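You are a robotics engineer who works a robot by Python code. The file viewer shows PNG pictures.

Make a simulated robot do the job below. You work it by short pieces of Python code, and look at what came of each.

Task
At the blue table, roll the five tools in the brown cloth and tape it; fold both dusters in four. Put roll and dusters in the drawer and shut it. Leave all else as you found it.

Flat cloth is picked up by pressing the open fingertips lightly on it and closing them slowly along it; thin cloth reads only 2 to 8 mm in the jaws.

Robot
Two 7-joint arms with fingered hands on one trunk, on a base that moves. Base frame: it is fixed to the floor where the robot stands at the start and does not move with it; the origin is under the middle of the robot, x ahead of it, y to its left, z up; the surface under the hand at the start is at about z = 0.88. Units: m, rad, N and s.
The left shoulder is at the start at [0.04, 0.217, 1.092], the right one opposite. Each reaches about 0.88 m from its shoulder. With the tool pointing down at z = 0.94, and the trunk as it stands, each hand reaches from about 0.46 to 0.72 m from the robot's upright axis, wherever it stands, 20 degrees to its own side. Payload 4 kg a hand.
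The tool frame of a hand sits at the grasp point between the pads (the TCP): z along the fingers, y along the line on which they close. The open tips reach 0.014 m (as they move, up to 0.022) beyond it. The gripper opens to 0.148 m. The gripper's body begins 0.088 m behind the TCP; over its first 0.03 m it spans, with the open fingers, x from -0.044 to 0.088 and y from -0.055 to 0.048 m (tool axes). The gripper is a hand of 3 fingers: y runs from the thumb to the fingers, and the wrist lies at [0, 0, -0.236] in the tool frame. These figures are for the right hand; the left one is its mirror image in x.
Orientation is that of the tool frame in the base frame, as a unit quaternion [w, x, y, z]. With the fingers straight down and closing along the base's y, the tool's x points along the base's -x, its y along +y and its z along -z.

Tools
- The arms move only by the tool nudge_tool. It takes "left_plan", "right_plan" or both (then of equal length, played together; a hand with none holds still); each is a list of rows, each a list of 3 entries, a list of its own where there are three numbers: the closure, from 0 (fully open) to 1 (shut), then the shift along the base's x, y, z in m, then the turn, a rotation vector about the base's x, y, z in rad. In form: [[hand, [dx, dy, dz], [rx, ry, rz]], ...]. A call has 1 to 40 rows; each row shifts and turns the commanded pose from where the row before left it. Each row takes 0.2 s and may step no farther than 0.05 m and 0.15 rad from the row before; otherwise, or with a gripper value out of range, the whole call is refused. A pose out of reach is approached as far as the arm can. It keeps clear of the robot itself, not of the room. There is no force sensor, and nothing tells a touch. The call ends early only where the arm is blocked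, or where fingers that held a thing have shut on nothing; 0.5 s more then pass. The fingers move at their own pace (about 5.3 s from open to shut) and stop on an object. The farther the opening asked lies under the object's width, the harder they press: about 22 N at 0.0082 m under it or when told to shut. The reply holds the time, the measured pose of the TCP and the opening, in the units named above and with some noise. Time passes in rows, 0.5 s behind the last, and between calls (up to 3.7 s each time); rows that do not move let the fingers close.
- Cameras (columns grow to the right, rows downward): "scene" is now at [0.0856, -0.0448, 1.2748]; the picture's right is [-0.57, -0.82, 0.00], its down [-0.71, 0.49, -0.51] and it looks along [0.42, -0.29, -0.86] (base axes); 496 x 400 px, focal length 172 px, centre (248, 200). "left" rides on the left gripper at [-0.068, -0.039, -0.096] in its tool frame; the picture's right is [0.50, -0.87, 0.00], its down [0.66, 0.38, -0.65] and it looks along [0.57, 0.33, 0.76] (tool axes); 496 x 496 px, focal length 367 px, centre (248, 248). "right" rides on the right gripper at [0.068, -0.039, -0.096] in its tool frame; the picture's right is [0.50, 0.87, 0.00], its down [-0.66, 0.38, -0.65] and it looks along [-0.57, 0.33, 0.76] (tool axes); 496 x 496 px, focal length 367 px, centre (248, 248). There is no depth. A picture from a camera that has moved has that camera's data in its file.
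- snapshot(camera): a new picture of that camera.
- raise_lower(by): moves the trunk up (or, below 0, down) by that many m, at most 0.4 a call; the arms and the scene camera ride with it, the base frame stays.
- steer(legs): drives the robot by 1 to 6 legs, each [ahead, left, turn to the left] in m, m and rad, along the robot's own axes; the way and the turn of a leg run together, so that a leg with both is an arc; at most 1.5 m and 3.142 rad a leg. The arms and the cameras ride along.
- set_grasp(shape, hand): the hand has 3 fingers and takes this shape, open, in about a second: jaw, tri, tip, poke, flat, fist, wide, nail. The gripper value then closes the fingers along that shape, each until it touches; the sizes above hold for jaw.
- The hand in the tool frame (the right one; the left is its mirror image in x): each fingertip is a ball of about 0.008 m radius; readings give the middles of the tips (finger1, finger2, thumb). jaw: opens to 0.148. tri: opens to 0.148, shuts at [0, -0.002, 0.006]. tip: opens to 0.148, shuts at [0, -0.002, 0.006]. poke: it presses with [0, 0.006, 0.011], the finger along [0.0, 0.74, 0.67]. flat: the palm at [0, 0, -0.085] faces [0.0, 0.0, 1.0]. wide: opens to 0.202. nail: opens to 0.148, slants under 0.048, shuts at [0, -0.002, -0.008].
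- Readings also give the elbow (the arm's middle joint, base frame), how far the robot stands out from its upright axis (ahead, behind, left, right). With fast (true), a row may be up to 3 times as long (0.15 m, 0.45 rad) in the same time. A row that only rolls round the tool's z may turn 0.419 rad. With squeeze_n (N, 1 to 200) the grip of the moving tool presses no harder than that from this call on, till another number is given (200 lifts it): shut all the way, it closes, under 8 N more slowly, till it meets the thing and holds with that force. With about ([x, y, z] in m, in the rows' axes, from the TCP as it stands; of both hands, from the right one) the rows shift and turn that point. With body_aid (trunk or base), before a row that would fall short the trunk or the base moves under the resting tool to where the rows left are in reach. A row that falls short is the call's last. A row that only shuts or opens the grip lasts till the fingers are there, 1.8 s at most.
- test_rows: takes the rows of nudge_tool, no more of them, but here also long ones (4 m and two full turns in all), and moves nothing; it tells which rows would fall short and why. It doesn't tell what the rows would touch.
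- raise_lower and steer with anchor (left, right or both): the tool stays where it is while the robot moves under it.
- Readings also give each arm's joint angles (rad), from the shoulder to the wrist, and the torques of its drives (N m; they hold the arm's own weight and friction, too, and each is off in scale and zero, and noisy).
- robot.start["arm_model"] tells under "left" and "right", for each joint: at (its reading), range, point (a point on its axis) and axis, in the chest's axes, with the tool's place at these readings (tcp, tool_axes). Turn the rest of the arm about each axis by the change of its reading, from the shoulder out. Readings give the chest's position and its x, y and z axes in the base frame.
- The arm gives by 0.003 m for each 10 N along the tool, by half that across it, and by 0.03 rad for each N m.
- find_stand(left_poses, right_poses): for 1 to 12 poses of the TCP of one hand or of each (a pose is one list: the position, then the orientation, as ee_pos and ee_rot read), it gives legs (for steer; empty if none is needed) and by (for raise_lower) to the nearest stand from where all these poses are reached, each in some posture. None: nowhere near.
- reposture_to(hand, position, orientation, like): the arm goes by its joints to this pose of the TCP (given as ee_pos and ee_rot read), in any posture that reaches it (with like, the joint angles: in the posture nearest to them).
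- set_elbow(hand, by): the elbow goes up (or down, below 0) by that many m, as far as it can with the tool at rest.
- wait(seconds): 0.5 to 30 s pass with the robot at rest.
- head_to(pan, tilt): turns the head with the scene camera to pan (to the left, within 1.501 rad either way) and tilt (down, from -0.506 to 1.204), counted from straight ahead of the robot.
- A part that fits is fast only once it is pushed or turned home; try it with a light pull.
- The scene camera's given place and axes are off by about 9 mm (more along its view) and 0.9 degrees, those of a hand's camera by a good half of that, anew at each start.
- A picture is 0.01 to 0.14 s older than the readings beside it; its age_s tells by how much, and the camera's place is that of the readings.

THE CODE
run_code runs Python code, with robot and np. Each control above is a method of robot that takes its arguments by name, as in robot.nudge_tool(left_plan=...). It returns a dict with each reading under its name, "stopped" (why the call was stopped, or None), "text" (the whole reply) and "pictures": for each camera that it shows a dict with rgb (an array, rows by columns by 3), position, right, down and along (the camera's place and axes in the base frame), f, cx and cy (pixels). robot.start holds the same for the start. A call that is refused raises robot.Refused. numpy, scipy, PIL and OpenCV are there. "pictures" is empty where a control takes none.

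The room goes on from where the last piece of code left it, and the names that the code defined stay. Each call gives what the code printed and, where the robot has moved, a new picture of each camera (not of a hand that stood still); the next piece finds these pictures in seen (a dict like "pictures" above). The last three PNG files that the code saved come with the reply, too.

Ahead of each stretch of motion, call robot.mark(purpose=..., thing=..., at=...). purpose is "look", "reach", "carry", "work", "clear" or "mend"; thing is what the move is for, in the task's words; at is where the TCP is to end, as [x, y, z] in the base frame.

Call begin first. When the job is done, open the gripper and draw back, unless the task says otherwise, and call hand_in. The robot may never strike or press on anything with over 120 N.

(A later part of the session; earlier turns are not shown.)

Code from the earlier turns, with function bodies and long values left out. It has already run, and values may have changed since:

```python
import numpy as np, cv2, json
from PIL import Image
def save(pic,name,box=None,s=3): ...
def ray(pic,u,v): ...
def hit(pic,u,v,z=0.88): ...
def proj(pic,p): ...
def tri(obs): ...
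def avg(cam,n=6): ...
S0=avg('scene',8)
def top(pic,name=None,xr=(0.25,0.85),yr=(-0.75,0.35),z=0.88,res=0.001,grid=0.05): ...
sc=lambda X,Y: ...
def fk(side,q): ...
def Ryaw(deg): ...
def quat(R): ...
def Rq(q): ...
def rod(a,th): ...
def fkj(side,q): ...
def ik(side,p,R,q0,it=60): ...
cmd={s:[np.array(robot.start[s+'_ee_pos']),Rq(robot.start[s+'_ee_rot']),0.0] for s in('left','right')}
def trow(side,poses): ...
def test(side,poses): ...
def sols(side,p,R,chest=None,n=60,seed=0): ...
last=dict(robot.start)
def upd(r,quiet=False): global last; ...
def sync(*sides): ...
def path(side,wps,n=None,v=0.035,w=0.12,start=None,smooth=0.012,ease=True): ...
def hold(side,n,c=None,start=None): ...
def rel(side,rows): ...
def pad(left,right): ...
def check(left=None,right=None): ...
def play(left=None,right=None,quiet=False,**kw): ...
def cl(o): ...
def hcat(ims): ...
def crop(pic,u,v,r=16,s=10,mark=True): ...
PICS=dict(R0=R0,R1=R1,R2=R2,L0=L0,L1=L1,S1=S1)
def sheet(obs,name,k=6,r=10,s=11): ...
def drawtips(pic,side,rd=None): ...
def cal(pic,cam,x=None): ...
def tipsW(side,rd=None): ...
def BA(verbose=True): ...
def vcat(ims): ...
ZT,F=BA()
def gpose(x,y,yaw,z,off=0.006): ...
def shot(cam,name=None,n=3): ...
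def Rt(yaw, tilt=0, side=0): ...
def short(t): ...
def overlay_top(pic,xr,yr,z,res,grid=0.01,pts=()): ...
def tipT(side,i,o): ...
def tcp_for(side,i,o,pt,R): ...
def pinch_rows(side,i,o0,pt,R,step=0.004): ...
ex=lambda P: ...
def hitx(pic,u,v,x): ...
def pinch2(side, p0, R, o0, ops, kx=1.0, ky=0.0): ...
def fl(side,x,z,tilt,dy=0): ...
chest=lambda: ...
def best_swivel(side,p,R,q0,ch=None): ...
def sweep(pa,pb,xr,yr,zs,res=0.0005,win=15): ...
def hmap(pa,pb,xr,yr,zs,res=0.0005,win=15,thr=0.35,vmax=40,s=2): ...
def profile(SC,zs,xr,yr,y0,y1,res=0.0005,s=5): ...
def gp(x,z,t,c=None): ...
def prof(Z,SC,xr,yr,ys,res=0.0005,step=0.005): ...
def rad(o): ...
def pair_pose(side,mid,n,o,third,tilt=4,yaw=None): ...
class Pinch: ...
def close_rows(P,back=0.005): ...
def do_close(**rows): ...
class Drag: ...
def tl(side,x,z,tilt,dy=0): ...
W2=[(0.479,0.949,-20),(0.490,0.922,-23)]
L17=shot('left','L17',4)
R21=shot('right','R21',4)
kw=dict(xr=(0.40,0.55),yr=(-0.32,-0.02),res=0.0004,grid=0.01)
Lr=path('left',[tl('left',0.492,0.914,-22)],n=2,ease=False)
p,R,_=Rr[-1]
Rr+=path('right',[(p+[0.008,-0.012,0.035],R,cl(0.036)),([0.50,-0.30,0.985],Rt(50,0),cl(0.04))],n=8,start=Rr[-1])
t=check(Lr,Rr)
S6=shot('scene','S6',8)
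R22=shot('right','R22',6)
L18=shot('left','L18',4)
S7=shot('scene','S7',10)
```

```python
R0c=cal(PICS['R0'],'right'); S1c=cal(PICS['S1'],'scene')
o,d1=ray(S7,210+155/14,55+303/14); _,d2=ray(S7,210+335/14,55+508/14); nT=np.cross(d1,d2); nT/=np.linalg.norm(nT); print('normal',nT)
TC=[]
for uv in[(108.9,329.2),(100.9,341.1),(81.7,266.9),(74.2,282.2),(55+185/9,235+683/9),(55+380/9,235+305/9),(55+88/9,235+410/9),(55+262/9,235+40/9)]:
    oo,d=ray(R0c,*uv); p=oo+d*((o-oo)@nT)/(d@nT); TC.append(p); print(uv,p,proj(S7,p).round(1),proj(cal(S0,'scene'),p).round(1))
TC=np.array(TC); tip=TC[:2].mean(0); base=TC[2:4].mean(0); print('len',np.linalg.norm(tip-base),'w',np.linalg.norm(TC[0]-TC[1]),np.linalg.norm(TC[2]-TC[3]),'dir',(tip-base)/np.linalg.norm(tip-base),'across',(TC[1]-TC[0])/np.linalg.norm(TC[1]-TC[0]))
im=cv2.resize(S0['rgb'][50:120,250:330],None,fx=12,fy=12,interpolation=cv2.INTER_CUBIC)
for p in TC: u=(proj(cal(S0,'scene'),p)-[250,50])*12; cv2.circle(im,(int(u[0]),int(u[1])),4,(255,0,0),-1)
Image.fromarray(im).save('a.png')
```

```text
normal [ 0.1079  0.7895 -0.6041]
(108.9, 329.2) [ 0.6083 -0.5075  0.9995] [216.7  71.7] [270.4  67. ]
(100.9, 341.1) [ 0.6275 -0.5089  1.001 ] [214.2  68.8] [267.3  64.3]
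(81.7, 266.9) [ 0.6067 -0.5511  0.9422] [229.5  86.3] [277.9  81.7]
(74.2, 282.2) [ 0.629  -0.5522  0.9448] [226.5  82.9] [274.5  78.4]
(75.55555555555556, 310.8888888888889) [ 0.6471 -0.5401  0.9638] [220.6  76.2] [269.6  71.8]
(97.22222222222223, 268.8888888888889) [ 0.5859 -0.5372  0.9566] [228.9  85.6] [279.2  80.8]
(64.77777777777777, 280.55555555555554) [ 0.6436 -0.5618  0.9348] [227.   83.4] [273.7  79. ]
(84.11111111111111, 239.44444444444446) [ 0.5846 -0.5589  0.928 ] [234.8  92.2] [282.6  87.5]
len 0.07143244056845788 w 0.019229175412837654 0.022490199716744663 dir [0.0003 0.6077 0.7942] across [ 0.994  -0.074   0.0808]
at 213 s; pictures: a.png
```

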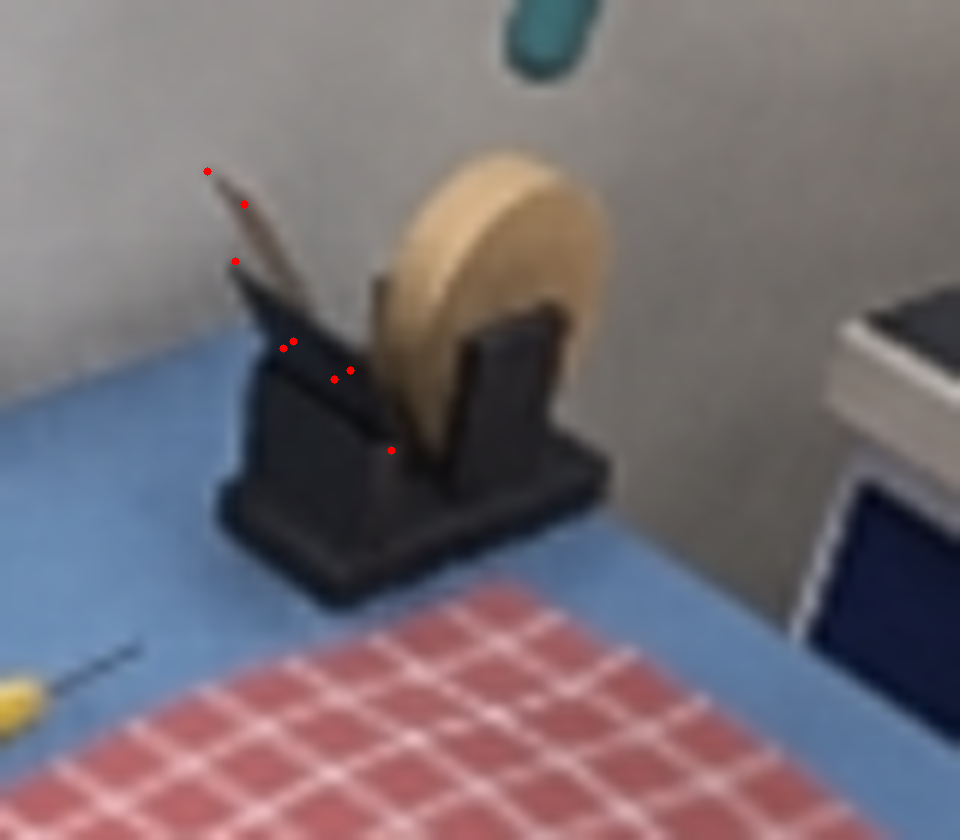

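```python
def unit(v): v=np.array(v,float); return v/np.linalg.norm(v)
def Rtape(t,n,ang=20):
    t=unit(t); n=unit(n-np.dot(n,t)*t); a=np.cross(n,t)  # sideways
    z=np.cos(np.radians(ang))*t+np.sin(np.radians(ang))*a; y=-n; return np.stack([np.cross(y,z),y,z],1)
tT=unit([-0.025,-0.635,-0.772]); nT=unit([-0.03,-0.772,0.635]); tipTape=np.array([0.6185,-0.5085,0.999])
RT=Rtape(tT,nT); print(RT)
def tape_tcp(pt,R): return np.array(pt)-R@np.array([0,-0.004,0.006])
pre=tape_tcp(tipTape-0.03*tT,RT); gT=tape_tcp(tipTape+0.009*tT,RT)
sync('right')
robot.mark(purpose='reach',thing='tape',at=gT.tolist())
p,R,_=cmd['left']
Lr=path('left',[(p+[0,0.002,0.003],R,cl(0.036))],n=5,ease=False)
Lr+=path('left',[(p+[0.006,0.008,0.03],R,cl(0.04)),([0.47,-0.125,0.985],Rt(92,0),cl(0.05))],n=9,start=Lr[-1])
Rr=path('right',[(pre-0.03*tT+[-0.03,0,0],RT,cl(0.036)),(pre,RT,cl(0.036))],n=14)
t=check(Lr,Rr+[(gT,RT,0.7)]); print(short(t))
if 'every row' in t:
    r=play(Lr,Rr)
    L19=shot('left','L19',5); R23=shot('right','R23',4); S7=shot('scene','S7',8); save(S7,'b.png',(95,120,215,220),10)
```

```text
[[-0.9475  0.03    0.3183]
 [-0.1805  0.7715 -0.6101]
 [-0.2638 -0.6355 -0.7256]]
every row is in reach
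t=217.1 stopped: None | base [-0.0804, -0.1693, 0.0] chest [-0.0737, -0.1699, 1.0917]
  left [ 0.47   -0.124   0.9846] err mm [ 0.   1.  -0.4] rot [0.3 0.3 0.4] open 0.0486 q [ 1.93  0.23 -1.76  1.31 -1.82  1.91  0.48]
     tips [[0.4529, -0.0971, 0.9786], [0.4548, -0.1533, 0.9793], [0.5032, -0.1231, 0.978]] tau [23.24, 0.64, 4.57, -2.78, 0.01, -0.07, 0.03]
  right [ 0.6179 -0.483   1.0239] err mm [ 0.4 -0.3 -0.1] rot [0.1 0.  0.1] open 0.0346 q [ 1.97  0.32 -2.08  1.05 -2.42  1.9   1.52]
     tips [[0.5985, -0.4806, 1.0056], [0.641, -0.4726, 1.0169], [0.619, -0.5072, 1.036]] tau [21.76, -0.33, 5.42, -3.92, -0.77, -0.17, -0.01]
at 217 s; pictures: scene, right, left, b.png
```

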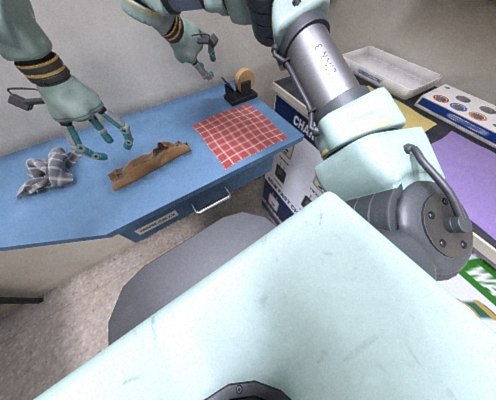

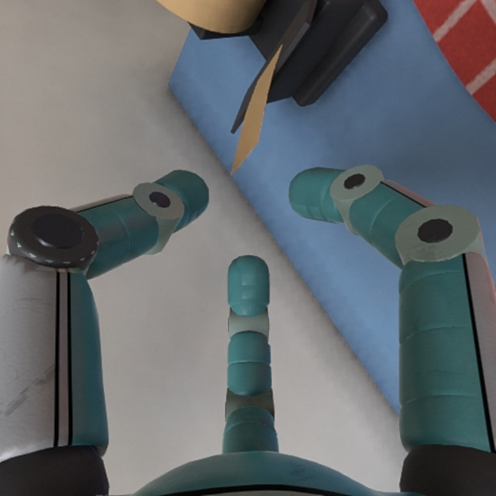

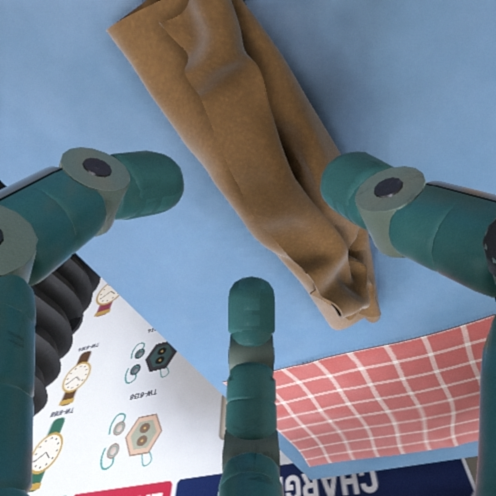

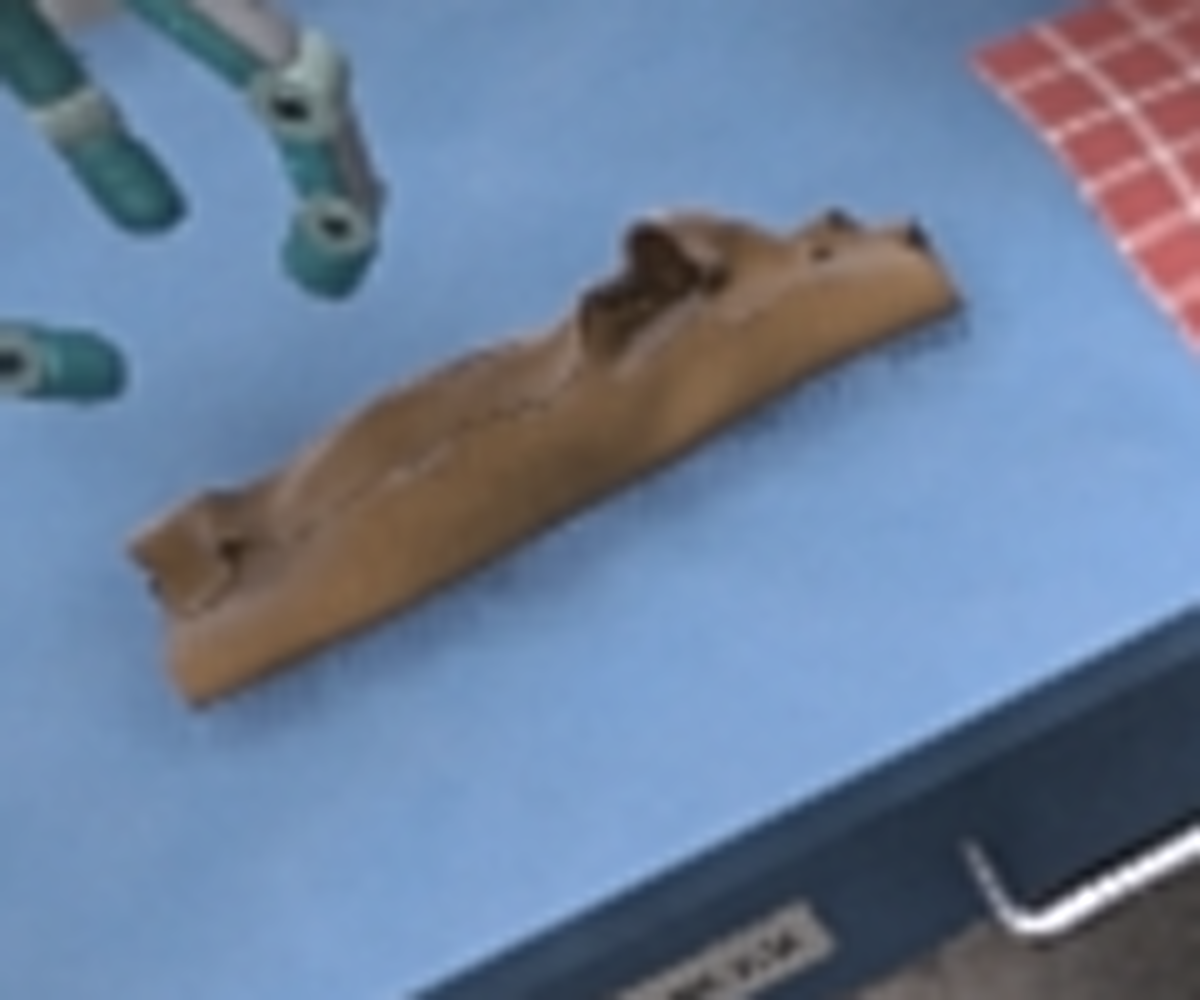

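```python
sync('left')
robot.mark(purpose='reach',thing='folded-back end of the brown cloth',at=[0.465,-0.155,0.925])
r=play(path('left',[([0.462,-0.15,0.958],Rt(92,8),cl(0.05))],n=4),quiet=True)
L20=shot('left','L20',6)
zs=np.arange(0.874,0.935,0.0005); xr=(0.41,0.53); yr=(-0.27,-0.06)
SC,Z,im=hmap(L19,L20,xr,yr,zs,vmax=50)
Image.fromarray(vcat([im,top(L20,None,xr,yr,0.91,0.00025,0.01)])).save('a.png')
prof(Z,SC,xr,yr,np.arange(-0.08,-0.25,-0.015))
save(L20,'b.png',(100,0,400,360),3.3)
```

```text
x   415 420 425 430 435 440 445 450 455 460 465 470 475 480 485 490 495 500 505 510 515 520 525
-0.080  47  52  -1   0   7  16  17  13   .   .   .   .   .   .   .   .   .   .   .   .   .   .   .
-0.095   .   .  -2   1   7  15  15  14  25  26  26  27   .   .   .   .   .  -1   .   .   .   .   .
-0.110   .   .   1   2   6   .  19  21  22  26  28  29  29  25  22  20  10  10   .   .   .   .   .
-0.125   .   .   .   3   5  15   .  28  29  32  33  34  34  25  25  22  50   9   6   0   .  38   .
-0.140   .   .  -5   .  23   .  27  30  30  34  35  37  38  31  25  23  23   8   8   .  47   .  40
-0.155   .   .  -5   .  16  16  25  30  36  36  36  37  36  31  30  25  24  -2   8   5   .  39  17
-0.170   .   .   .   .  19  21  23  32  34  35  35  35  35  29  29  26   .   .   .   .   .   .   .
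-0.185   2  27   .   .  18  23  21  25   .  29  31  32  32  30  30  30   .   .   .   .   .   .   .
-0.200  11   .  16  19   .  15  15   .  33  37  38  48  33  33  34  31   .  51  20  38   .   .   .
-0.215   .   .   2   2   .   8  11   .   .   .  26  51  43  39  32  31  20  17  12  26  29  40   .
-0.230   .  52   .   .  -5   1   6  15   .  35   6  40  56  35  34  31  21  13  13   .  18  17  33
-0.245   .   .   .   .   .   .   8   9  23   .  46  28   .   .  41  44  33   4   4   4   .   .   .
at 218 s; pictures: scene, left, a.png, b.png
```

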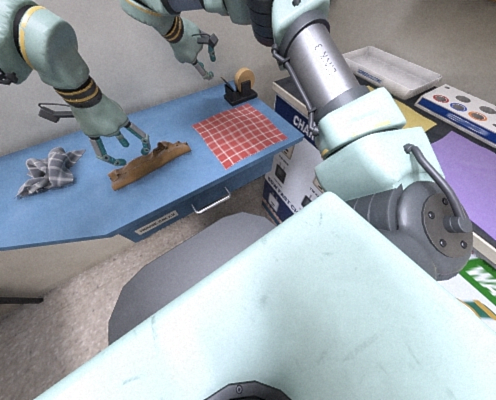

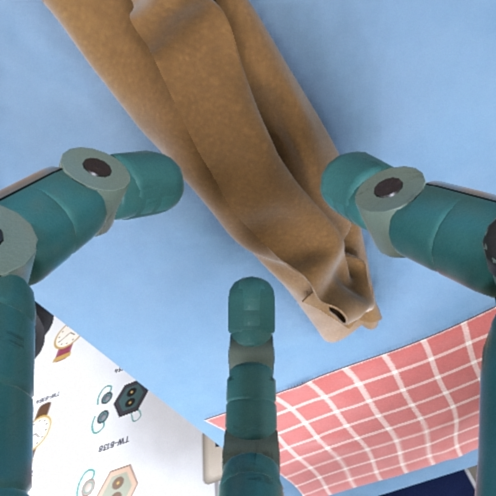

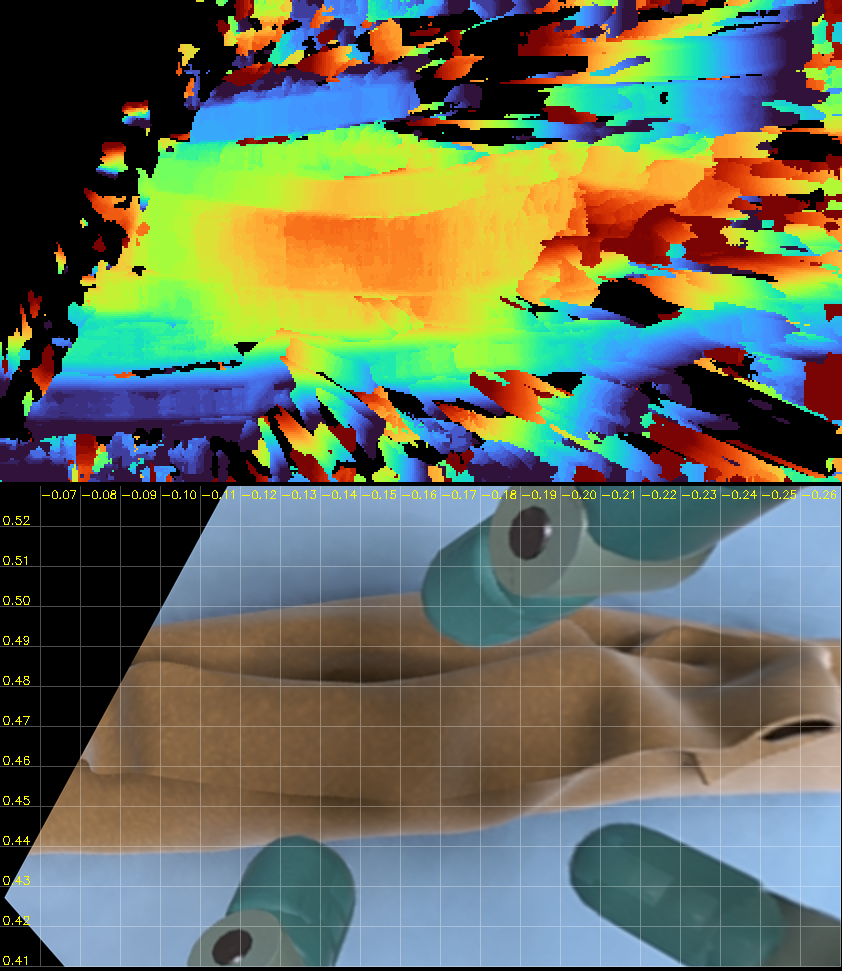

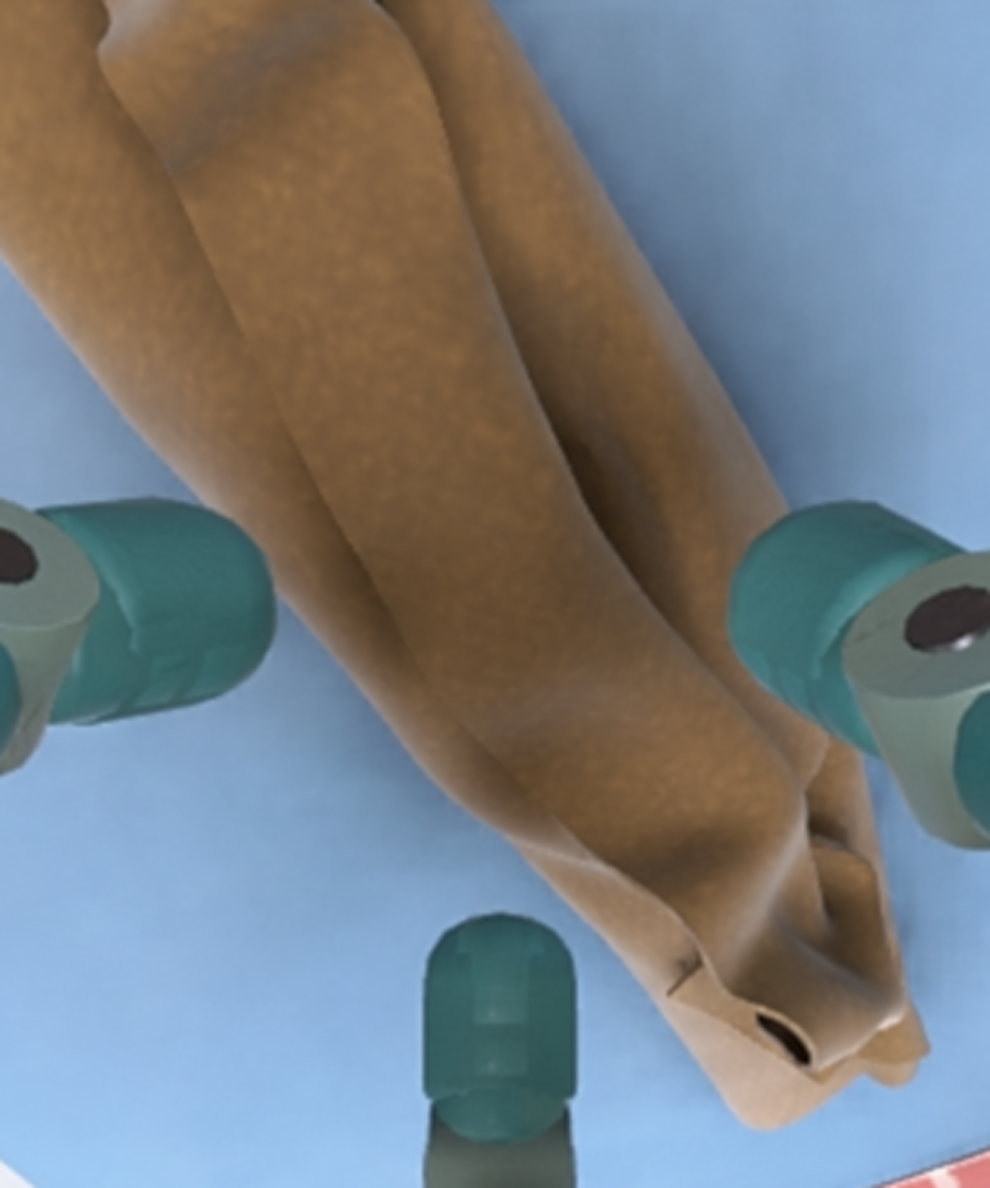

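```python
def fp(side,x,y,h,R,o):
    # pose from the middle of the two fingertips, h = their underside above the table
    return (np.array([x,y,ZT+h+0.008])-R@np.array([0,0.5*rad(o),0.006]),R,cl(o))
sync('left')
RS=Rt(94,14); oS=0.05
robot.mark(purpose='work',thing='smooth the end of the brown cloth over the roll',at=fp('left',0.515,-0.153,0.022,RS,oS)[0].tolist())
Lr=path('left',[fp('left',0.436,-0.158,0.045,RS,oS),fp('left',0.439,-0.158,0.027,RS,oS)],n=5,smooth=0.004)
Lr+=path('left',[fp('left',x,-0.158+(x-0.44)*0.07,h,RS,oS) for x,h in[(0.452,0.028),(0.468,0.0305),(0.488,0.030)]],n=9,start=Lr[-1],smooth=0.003,ease=False)
t=check(Lr); print(short(t))
r=play(Lr)
S7=shot('scene','S7',8); save(S7,'b.png',(95,120,215,220),10)
```

```text
every row is in reach
t=221.6 stopped: None | base [-0.0804, -0.1693, 0.0] chest [-0.0736, -0.17, 1.0916]
  left [ 0.503  -0.1541  0.9272] err mm [ 0.5 -0.5  0. ] rot [-0.1  0.2 -0.3] open 0.0486 q [ 1.83  0.2  -1.76  1.44 -2.04  1.67  0.8 ]
     tips [[0.4873, -0.1275, 0.9173], [0.4902, -0.1842, 0.917], [0.5367, -0.1524, 0.9289]] tau [23.5, 0.06, 4.86, -2.28, -0.19, -0.14, -0.03]
  right [ 0.6179 -0.4831  1.0238] err mm [ 0.4 -0.4 -0.2] rot [0.1 0.  0.1] open 0.0346 q [ 1.97  0.32 -2.08  1.05 -2.42  1.9   1.52]
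     tips [[0.5985, -0.4807, 1.0055], [0.641, -0.4727, 1.0168], [0.619, -0.5073, 1.0359]] tau [21.66, -0.36, 5.39, -3.63, -0.78, -0.14, 0.01]
at 222 s; pictures: scene, left, b.png
```

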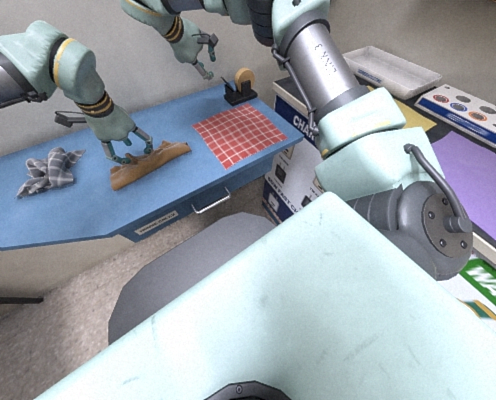

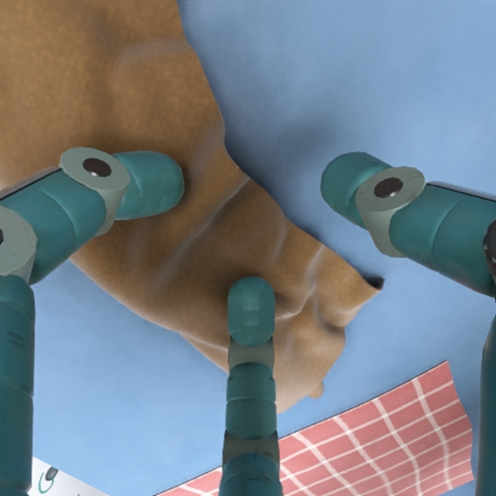

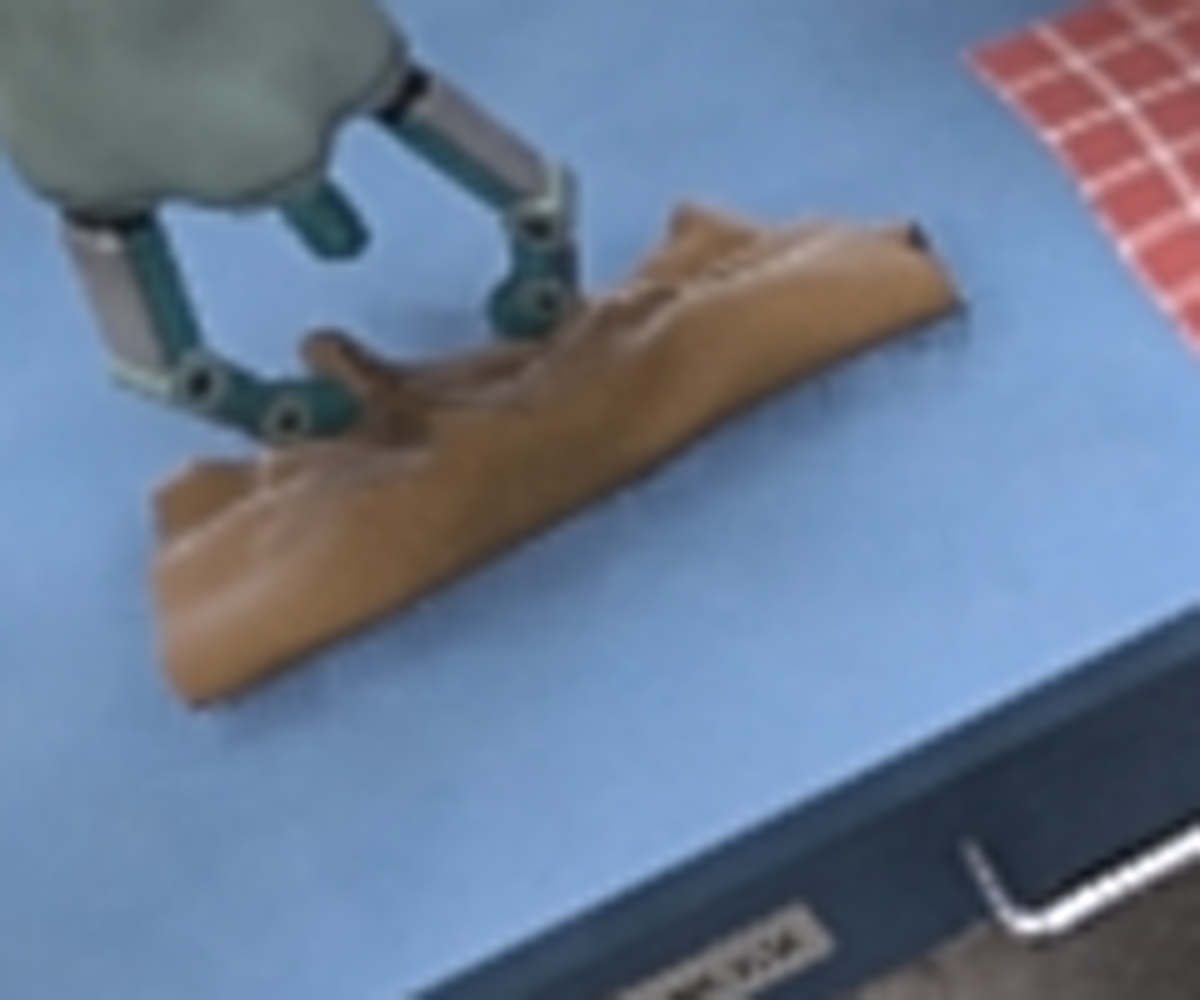

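```python
robot.mark(purpose='work',thing='roll the tools in the brown cloth',at=fp('left',0.445,-0.158,0.024,RS,oS)[0].tolist())
Lr=[fp('left',0.490,-0.155,0.026,RS,oS),fp('left',0.490,-0.155,0.022,RS,oS)]
Lr+=path('left',[fp('left',x,-0.158+(x-0.44)*0.07,h,RS,oS) for x,h in[(0.48,0.022),(0.465,0.024)]],n=6,start=Lr[-1],smooth=0.003,ease=False)
r=play(Lr)
S8=shot('scene','S8',8); L21=shot('left','L21',3)
Image.fromarray(vcat([top(S,None,xr=(0.39,0.55),yr=(-0.32,-0.02),z=ZT+0.01,res=0.0003,grid=0.01) for S in(S7,S8)])).save('a.png')
```

```text
t=223.9 stopped: None | base [-0.0804, -0.1693, 0.0] chest [-0.0738, -0.1699, 1.0916]
  left [ 0.48   -0.1548  0.9215] err mm [0.5 0.4 0.3] rot [-0.1  0.2 -0.2] open 0.0486 q [ 1.83  0.23 -1.76  1.55 -2.06  1.67  0.88]
     tips [[0.4642, -0.1282, 0.9116], [0.4673, -0.1846, 0.9114], [0.5137, -0.153, 0.9232]] tau [23.62, -0.92, 4.62, -2.48, -0.17, -0.03, 0.02]
  right [ 0.6178 -0.4831  1.0239] err mm [ 0.3 -0.4 -0.1] rot [0.1 0.  0.1] open 0.0346 q [ 1.97  0.32 -2.08  1.05 -2.42  1.9   1.52]
     tips [[0.5984, -0.4807, 1.0056], [0.6409, -0.4727, 1.0169], [0.6189, -0.5073, 1.036]] tau [21.29, -1.0, 5.47, -4.02, -0.8, -0.18, 0.0]
at 228 s; pictures: scene, left, a.png
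```

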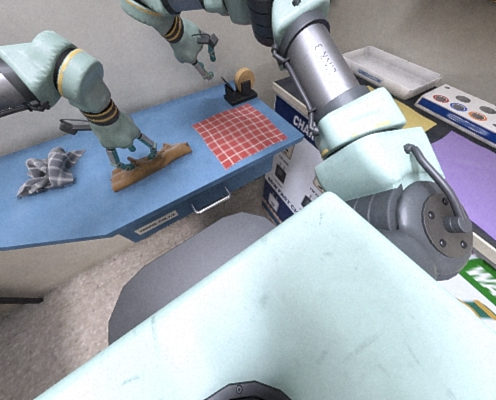

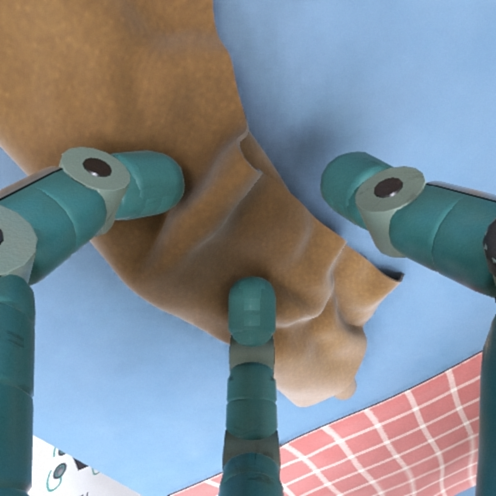

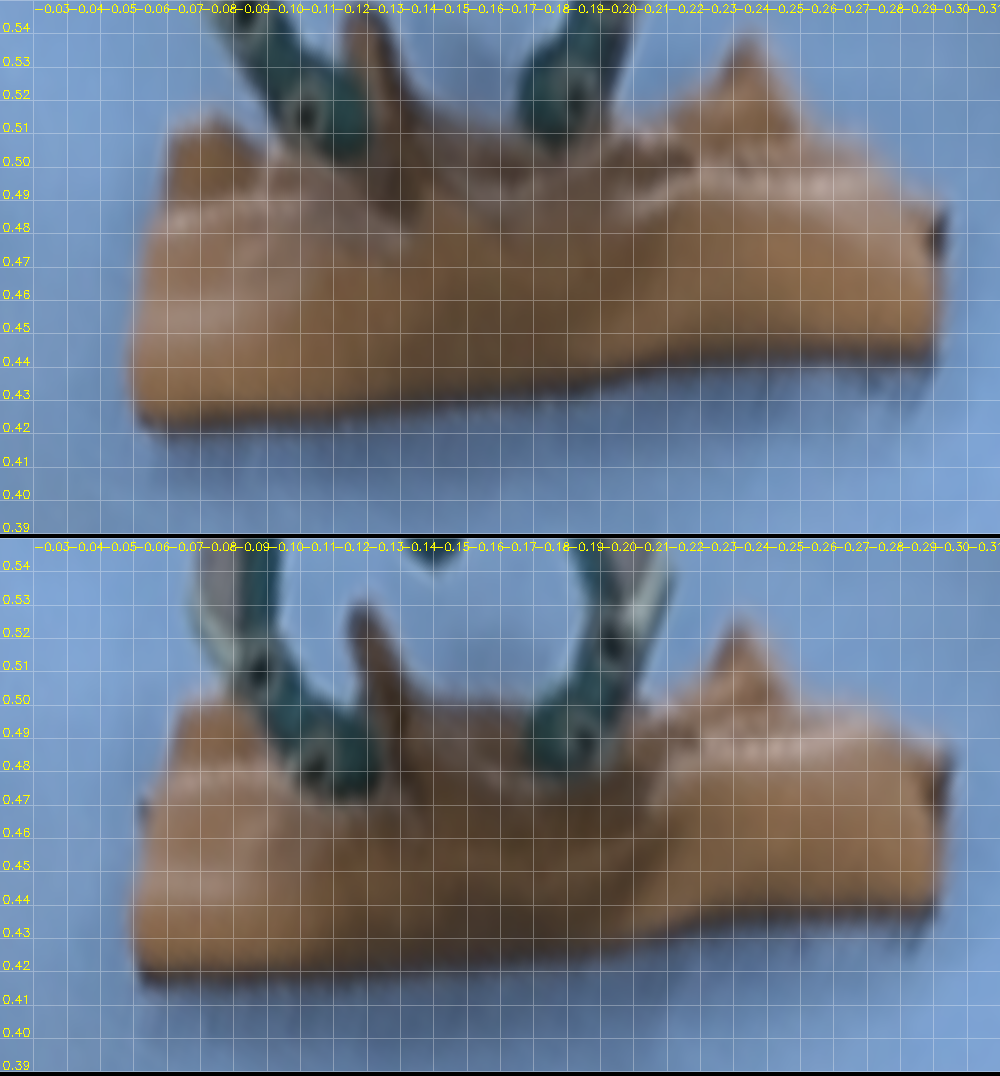

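```python
Image.fromarray(vcat([top(S,None,xr=(0.40,0.54),yr=(-0.30,-0.06),z=ZT+0.018,res=0.00025,grid=0.01) for S in(L20,L21)])).save('a.png')
save(L21,'b.png',(120,0,420,420),2.8)
```

```text
at 228 s; pictures: a.png, b.png
```

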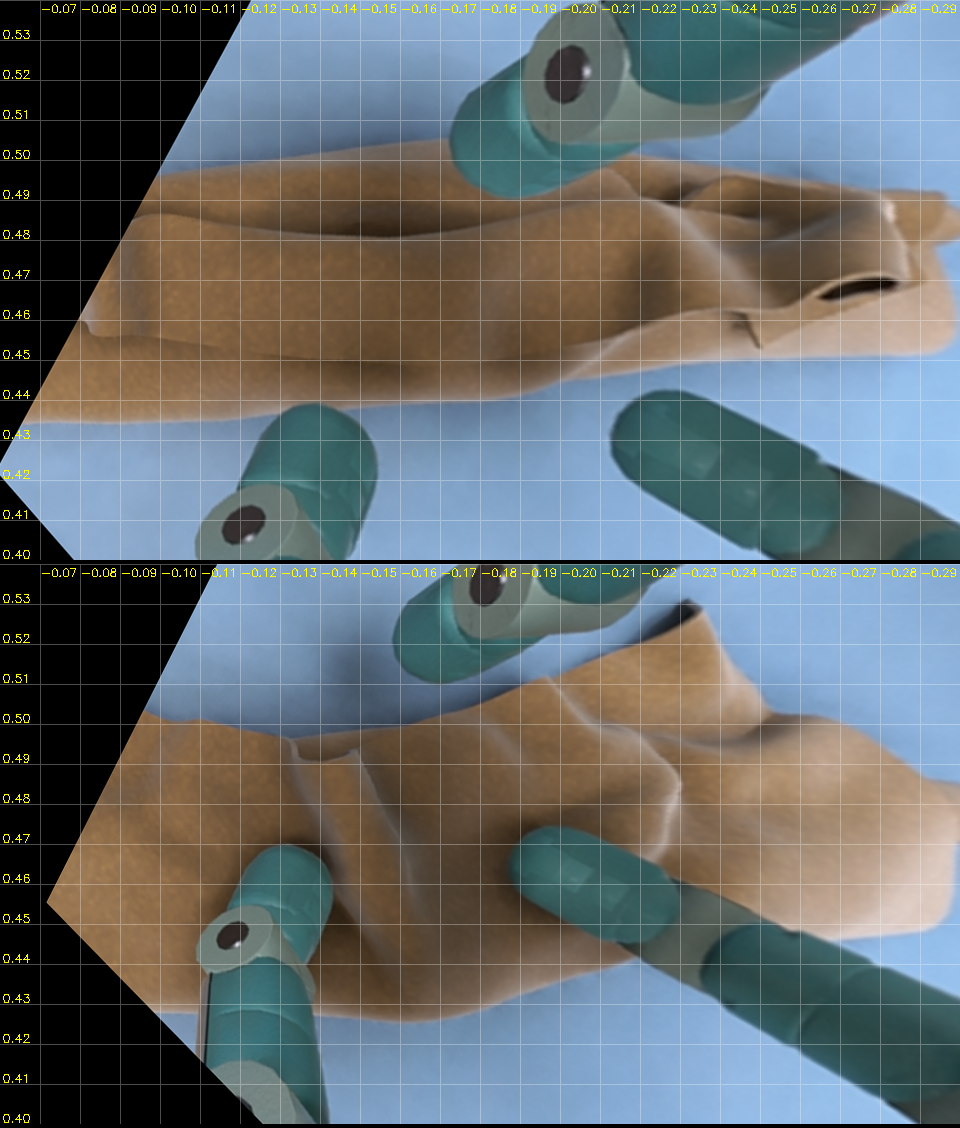

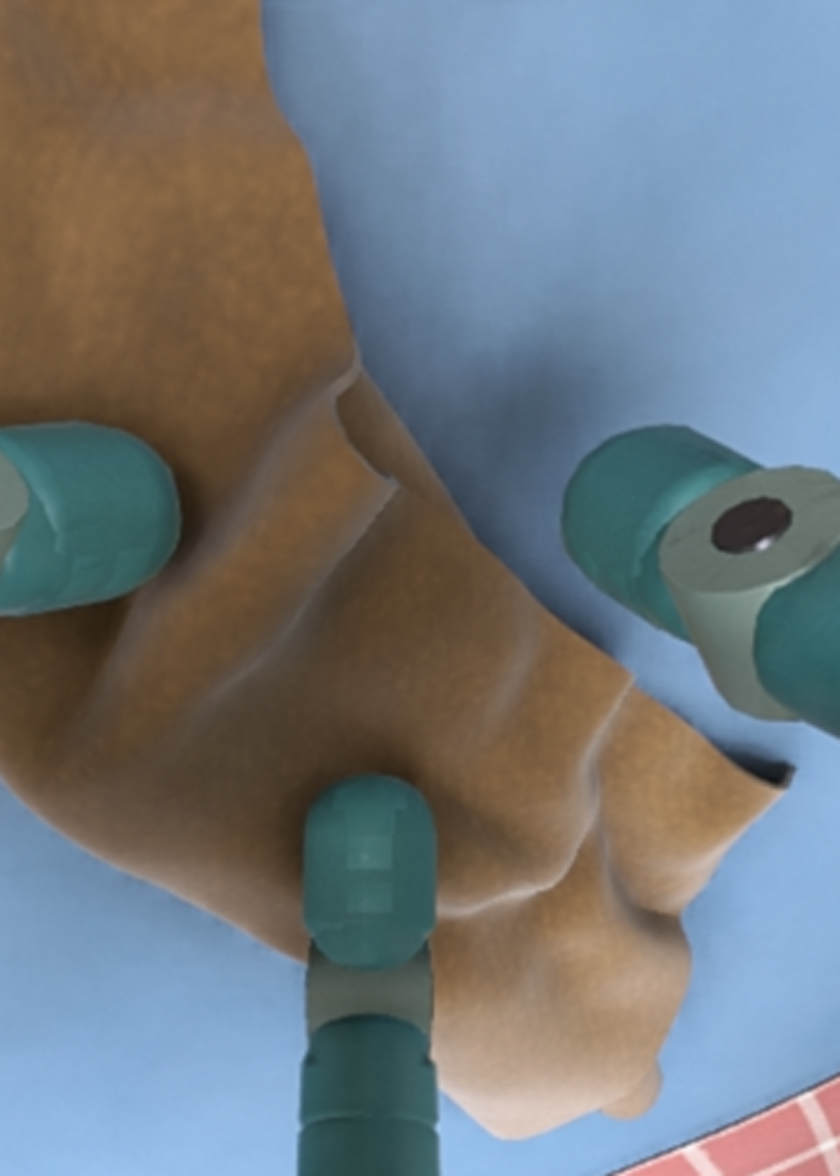

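```python
sync('left')
f=lambda x,h:fp('left',x,-0.158+(x-0.44)*0.07,h,RS,oS)
Lr=path('left',[f(0.468,0.036),f(0.481,0.036),f(0.483,0.019)],n=6,smooth=0.004)
r=play(Lr)
```

```text
t=229.4 stopped: None | base [-0.0804, -0.1693, 0.0] chest [-0.0737, -0.17, 1.0916]
  left [ 0.4974 -0.1544  0.9157] err mm [-0.1 -0.4 -0.5] rot [ 0.4  0.  -0.3] open 0.0486 q [ 1.82  0.21 -1.78  1.48 -2.06  1.66  0.83]
     tips [[0.4817, -0.1277, 0.906], [0.4846, -0.1841, 0.9053], [0.5311, -0.1527, 0.9175]] tau [23.5, 0.71, 4.99, -2.53, -0.29, -0.16, -0.02]
  right [ 0.6178 -0.483   1.0238] err mm [ 0.3 -0.3 -0.2] rot [0.1 0.  0.1] open 0.0346 q [ 1.97  0.32 -2.08  1.05 -2.42  1.9   1.52]
     tips [[0.5984, -0.4806, 1.0055], [0.6409, -0.4726, 1.0168], [0.6189, -0.5072, 1.0359]] tau [21.73, -0.18, 5.44, -3.81, -0.77, -0.15, 0.0]
at 229 s; pictures: scene, left
```

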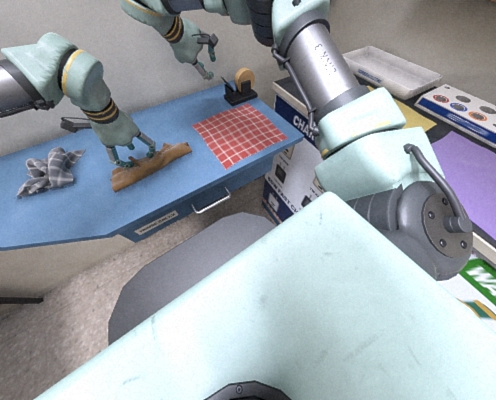

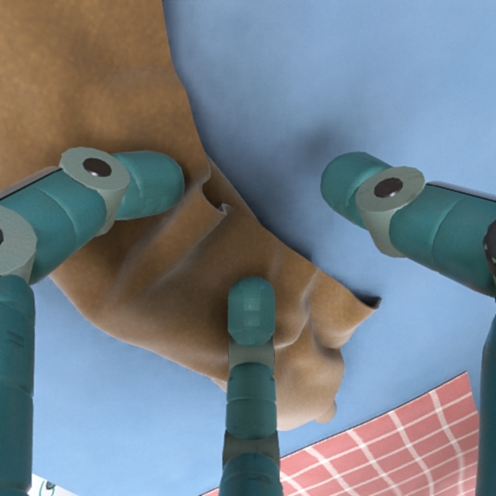

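```python
Lr=[f(0.483,0.0165)]
Lr+=path('left',[f(0.470,0.0175),f(0.457,0.021)],n=7,start=Lr[-1],smooth=0.003,ease=False)
r=play(Lr)
S9=shot('scene','S9',8); L22=shot('left','L22',5)
Image.fromarray(vcat([top(S9,None,xr=(0.39,0.54),yr=(-0.32,-0.03),z=ZT+0.01,res=0.0003,grid=0.01),top(L22,None,xr=(0.39,0.54),yr=(-0.32,-0.03),z=ZT+0.018,res=0.0003,grid=0.01)])).save('a.png')
```

```text
t=231.3 stopped: None | base [-0.0804, -0.1693, 0.0] chest [-0.0738, -0.1699, 1.0917]
  left [ 0.4714 -0.1562  0.918 ] err mm [-0.1 -0.4 -0.2] rot [ 0.3 -0.1 -0.2] open 0.0486 q [ 1.83  0.23 -1.76  1.59 -2.08  1.68  0.92]
     tips [[0.4557, -0.1295, 0.9082], [0.4587, -0.186, 0.9076], [0.5051, -0.1545, 0.9199]] tau [23.85, 0.57, 4.85, -2.14, -0.23, -0.16, 0.03]
  right [ 0.6178 -0.4831  1.0239] err mm [ 0.3 -0.4 -0.1] rot [0.1 0.  0.1] open 0.0346 q [ 1.97  0.32 -2.08  1.05 -2.42  1.9   1.52]
     tips [[0.5984, -0.4807, 1.0056], [0.6409, -0.4727, 1.0169], [0.6189, -0.5073, 1.036]] tau [21.39, -0.88, 5.42, -3.83, -0.77, -0.16, 0.01]
at 232 s; pictures: scene, left, a.png
```

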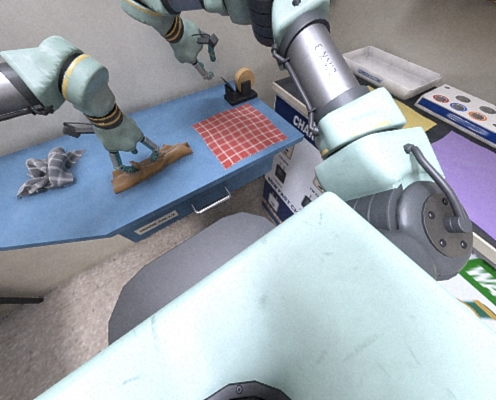

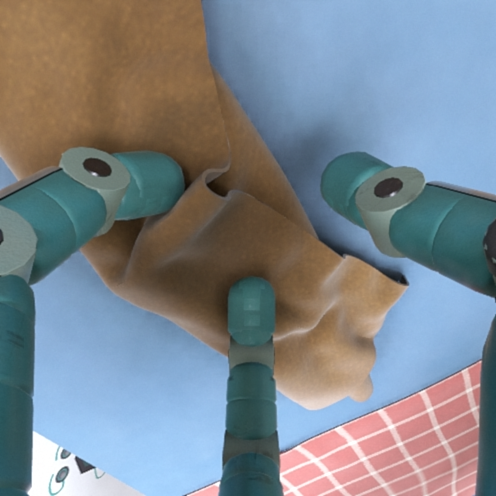

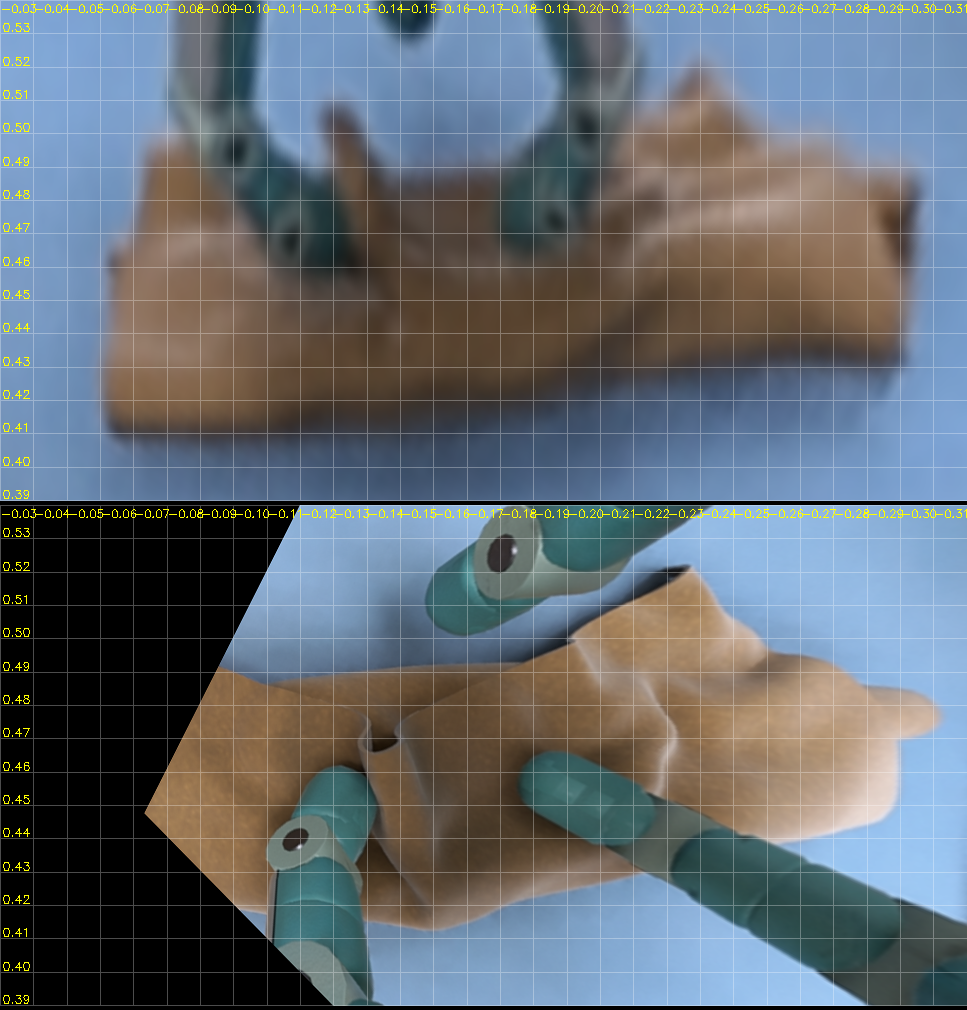

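```python
R23=shot('right','R23',5)
im=np.ascontiguousarray(cv2.resize(R23['rgb'][20:200,200:330],None,fx=6,fy=6,interpolation=cv2.INTER_CUBIC))
for p in TC[:4]: u=(proj(R23,p)-[200,20])*6; cv2.circle(im,(int(u[0]),int(u[1])),4,(255,0,0),-1)
Image.fromarray(im).save('a.png')
```

```text
at 232 s; pictures: a.png
```

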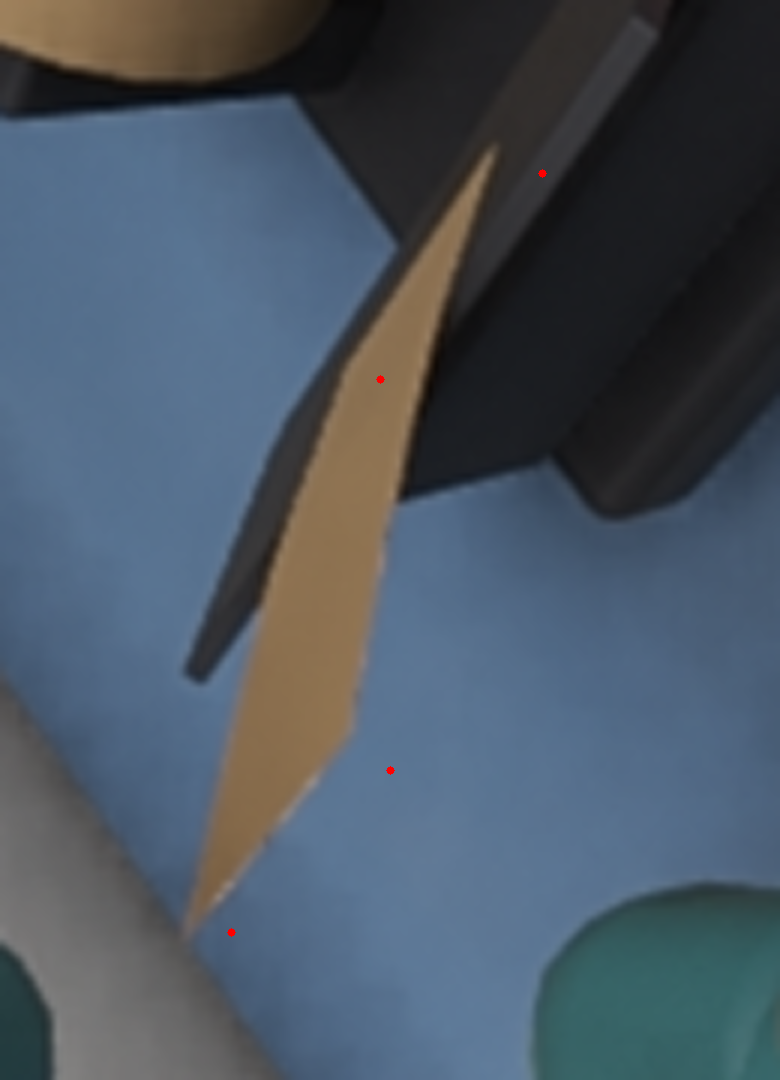

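```python
T2=[]
for a,b in zip([(108.9,329.2),(100.9,341.1),(81.7,266.9),(74.2,282.2)],[(355,728),(183,945),(498,140),(345,370)]):
    p,e=tri([(R0c,*a),(R23,200+b[0]/6,20+b[1]/6)]); T2.append(p); print(p,e)
T2=np.array(T2); tipTape=T2[:2].mean(0); baseTape=T2[2:].mean(0); tT=unit(baseTape-tipTape); aT=unit(T2[1]+T2[3]-T2[0]-T2[2]); nT=unit(np.cross(tT,aT)); nT*=np.sign(nT[2])
print('len',np.linalg.norm(baseTape-tipTape),tipTape,tT,aT,nT)
RT=Rtape(tT,nT); gT=tape_tcp(tipTape+0.008*tT,RT)
sync('right')
Rr=path('right',[(gT-0.02*tT,RT,cl(0.032)),(gT,RT,cl(0.032))],n=6,smooth=0.003)
Lr=path('left',[f(0.449,0.0195)],n=3,ease=False)
robot.mark(purpose='reach',thing='tape',at=gT.tolist())
t=check(Lr,Rr); print(short(t))
if 'every row' in t: r=play(Lr,Rr)
```

```text
[ 0.6039 -0.5086  1.0036] [[-1.0, 0.8], [2.9, -0.2]]
[ 0.629  -0.5096  1.002 ] [[-1.5, 1.5], [4.1, -0.7]]
[ 0.6039 -0.552   0.9466] [[-1.8, 1.0], [3.8, -0.1]]
[ 0.6281 -0.5529  0.9472] [[-1.4, 0.9], [3.0, -0.2]]
len 0.07069927265235242 [ 0.6164 -0.5091  1.0028] [-0.0057 -0.6134 -0.7898] [ 0.999  -0.04   -0.0213] [-0.0186 -0.7896  0.6134]
every row is in reach
t=234.4 stopped: None | base [-0.0804, -0.1693, 0.0] chest [-0.0739, -0.1701, 1.0917]
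  left [ 0.4629 -0.1573  0.9171] err mm [-0.6 -0.9  0.4] rot [ 0.3  0.  -0.2] open 0.0486 q [ 1.83  0.23 -1.76  1.63 -2.08  1.68  0.95]
     tips [[0.4472, -0.1306, 0.9074], [0.4506, -0.1858, 0.9072], [0.4966, -0.1556, 0.9189]] tau [22.97, -0.05, 4.44, -2.12, -0.19, -0.07, -0.1]
  right [ 0.6148 -0.507   0.9983] err mm [ 0.3  0.3 -0.1] rot [-0.1 -0.  -0.2] open 0.0306 q [ 1.94  0.4  -2.06  1.14 -2.44  1.84  1.58]
     tips [[0.598, -0.5051, 0.9808], [0.6355, -0.4974, 0.9926], [0.6162, -0.5292, 1.0093]] tau [21.65, -1.57, 5.86, -3.36, -0.73, -0.06, 0.02]
at 234 s; pictures: scene, right, left
```

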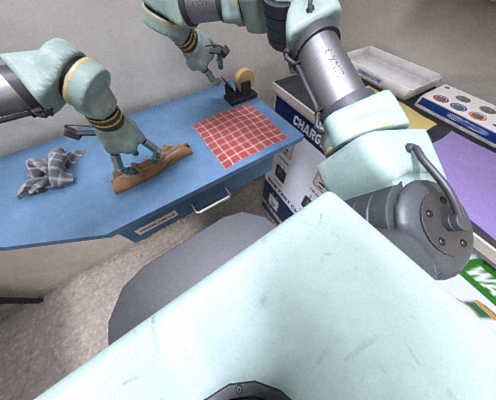

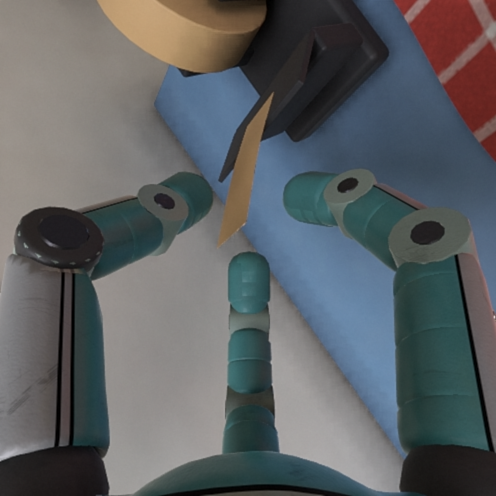

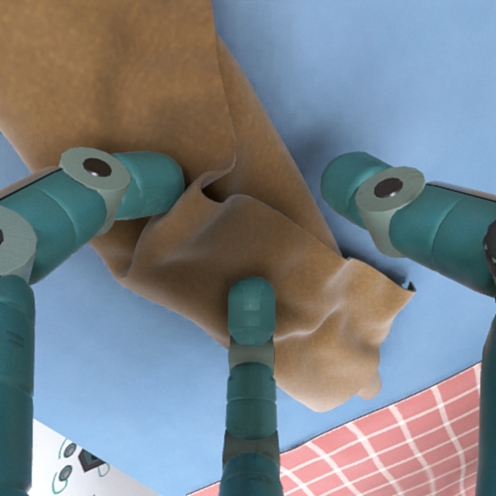

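```python
R24=shot('right','R24',4)
def toolf(side,P):
    return (np.array(P)-np.array(last[side+'_ee_pos']))@Rq(last[side+'_ee_rot'])
T3=[]
for a,b,c in zip([(108.9,329.2),(100.9,341.1),(81.7,266.9),(74.2,282.2)],[(355,728),(183,945),(498,140),(345,370)],[(246,222),(219.5,246),(273.5,91.5),(246.5,127)]):
    p,e=tri([(R0c,*a),(R23,200+b[0]/6,20+b[1]/6),(R24,*c)]); T3.append(p); print(p,toolf('right',p),e)
T3=np.array(T3)
```

```text
[ 0.6039 -0.5089  1.004 ] [ 0.0091 -0.0052 -0.0067] [[-1.5, 1.0], [1.8, -0.7], [2.4, 0.6]]
[ 0.6288 -0.51    1.0018] [-0.0136 -0.0043  0.0038] [[-1.9, 1.2], [3.8, -1.8], [0.6, 2.2]]
[ 0.6044 -0.5523  0.947 ] [ 0.0326 -0.0044  0.061 ] [[-2.3, 1.4], [2.6, 0.2], [2.8, -0.5]]
[ 0.6282 -0.5531  0.9477] [ 0.0101 -0.005   0.0689] [[-1.8, 1.3], [2.1, -0.3], [1.9, -0.0]]
at 234 s; pictures: none, as the robot has not moved
```

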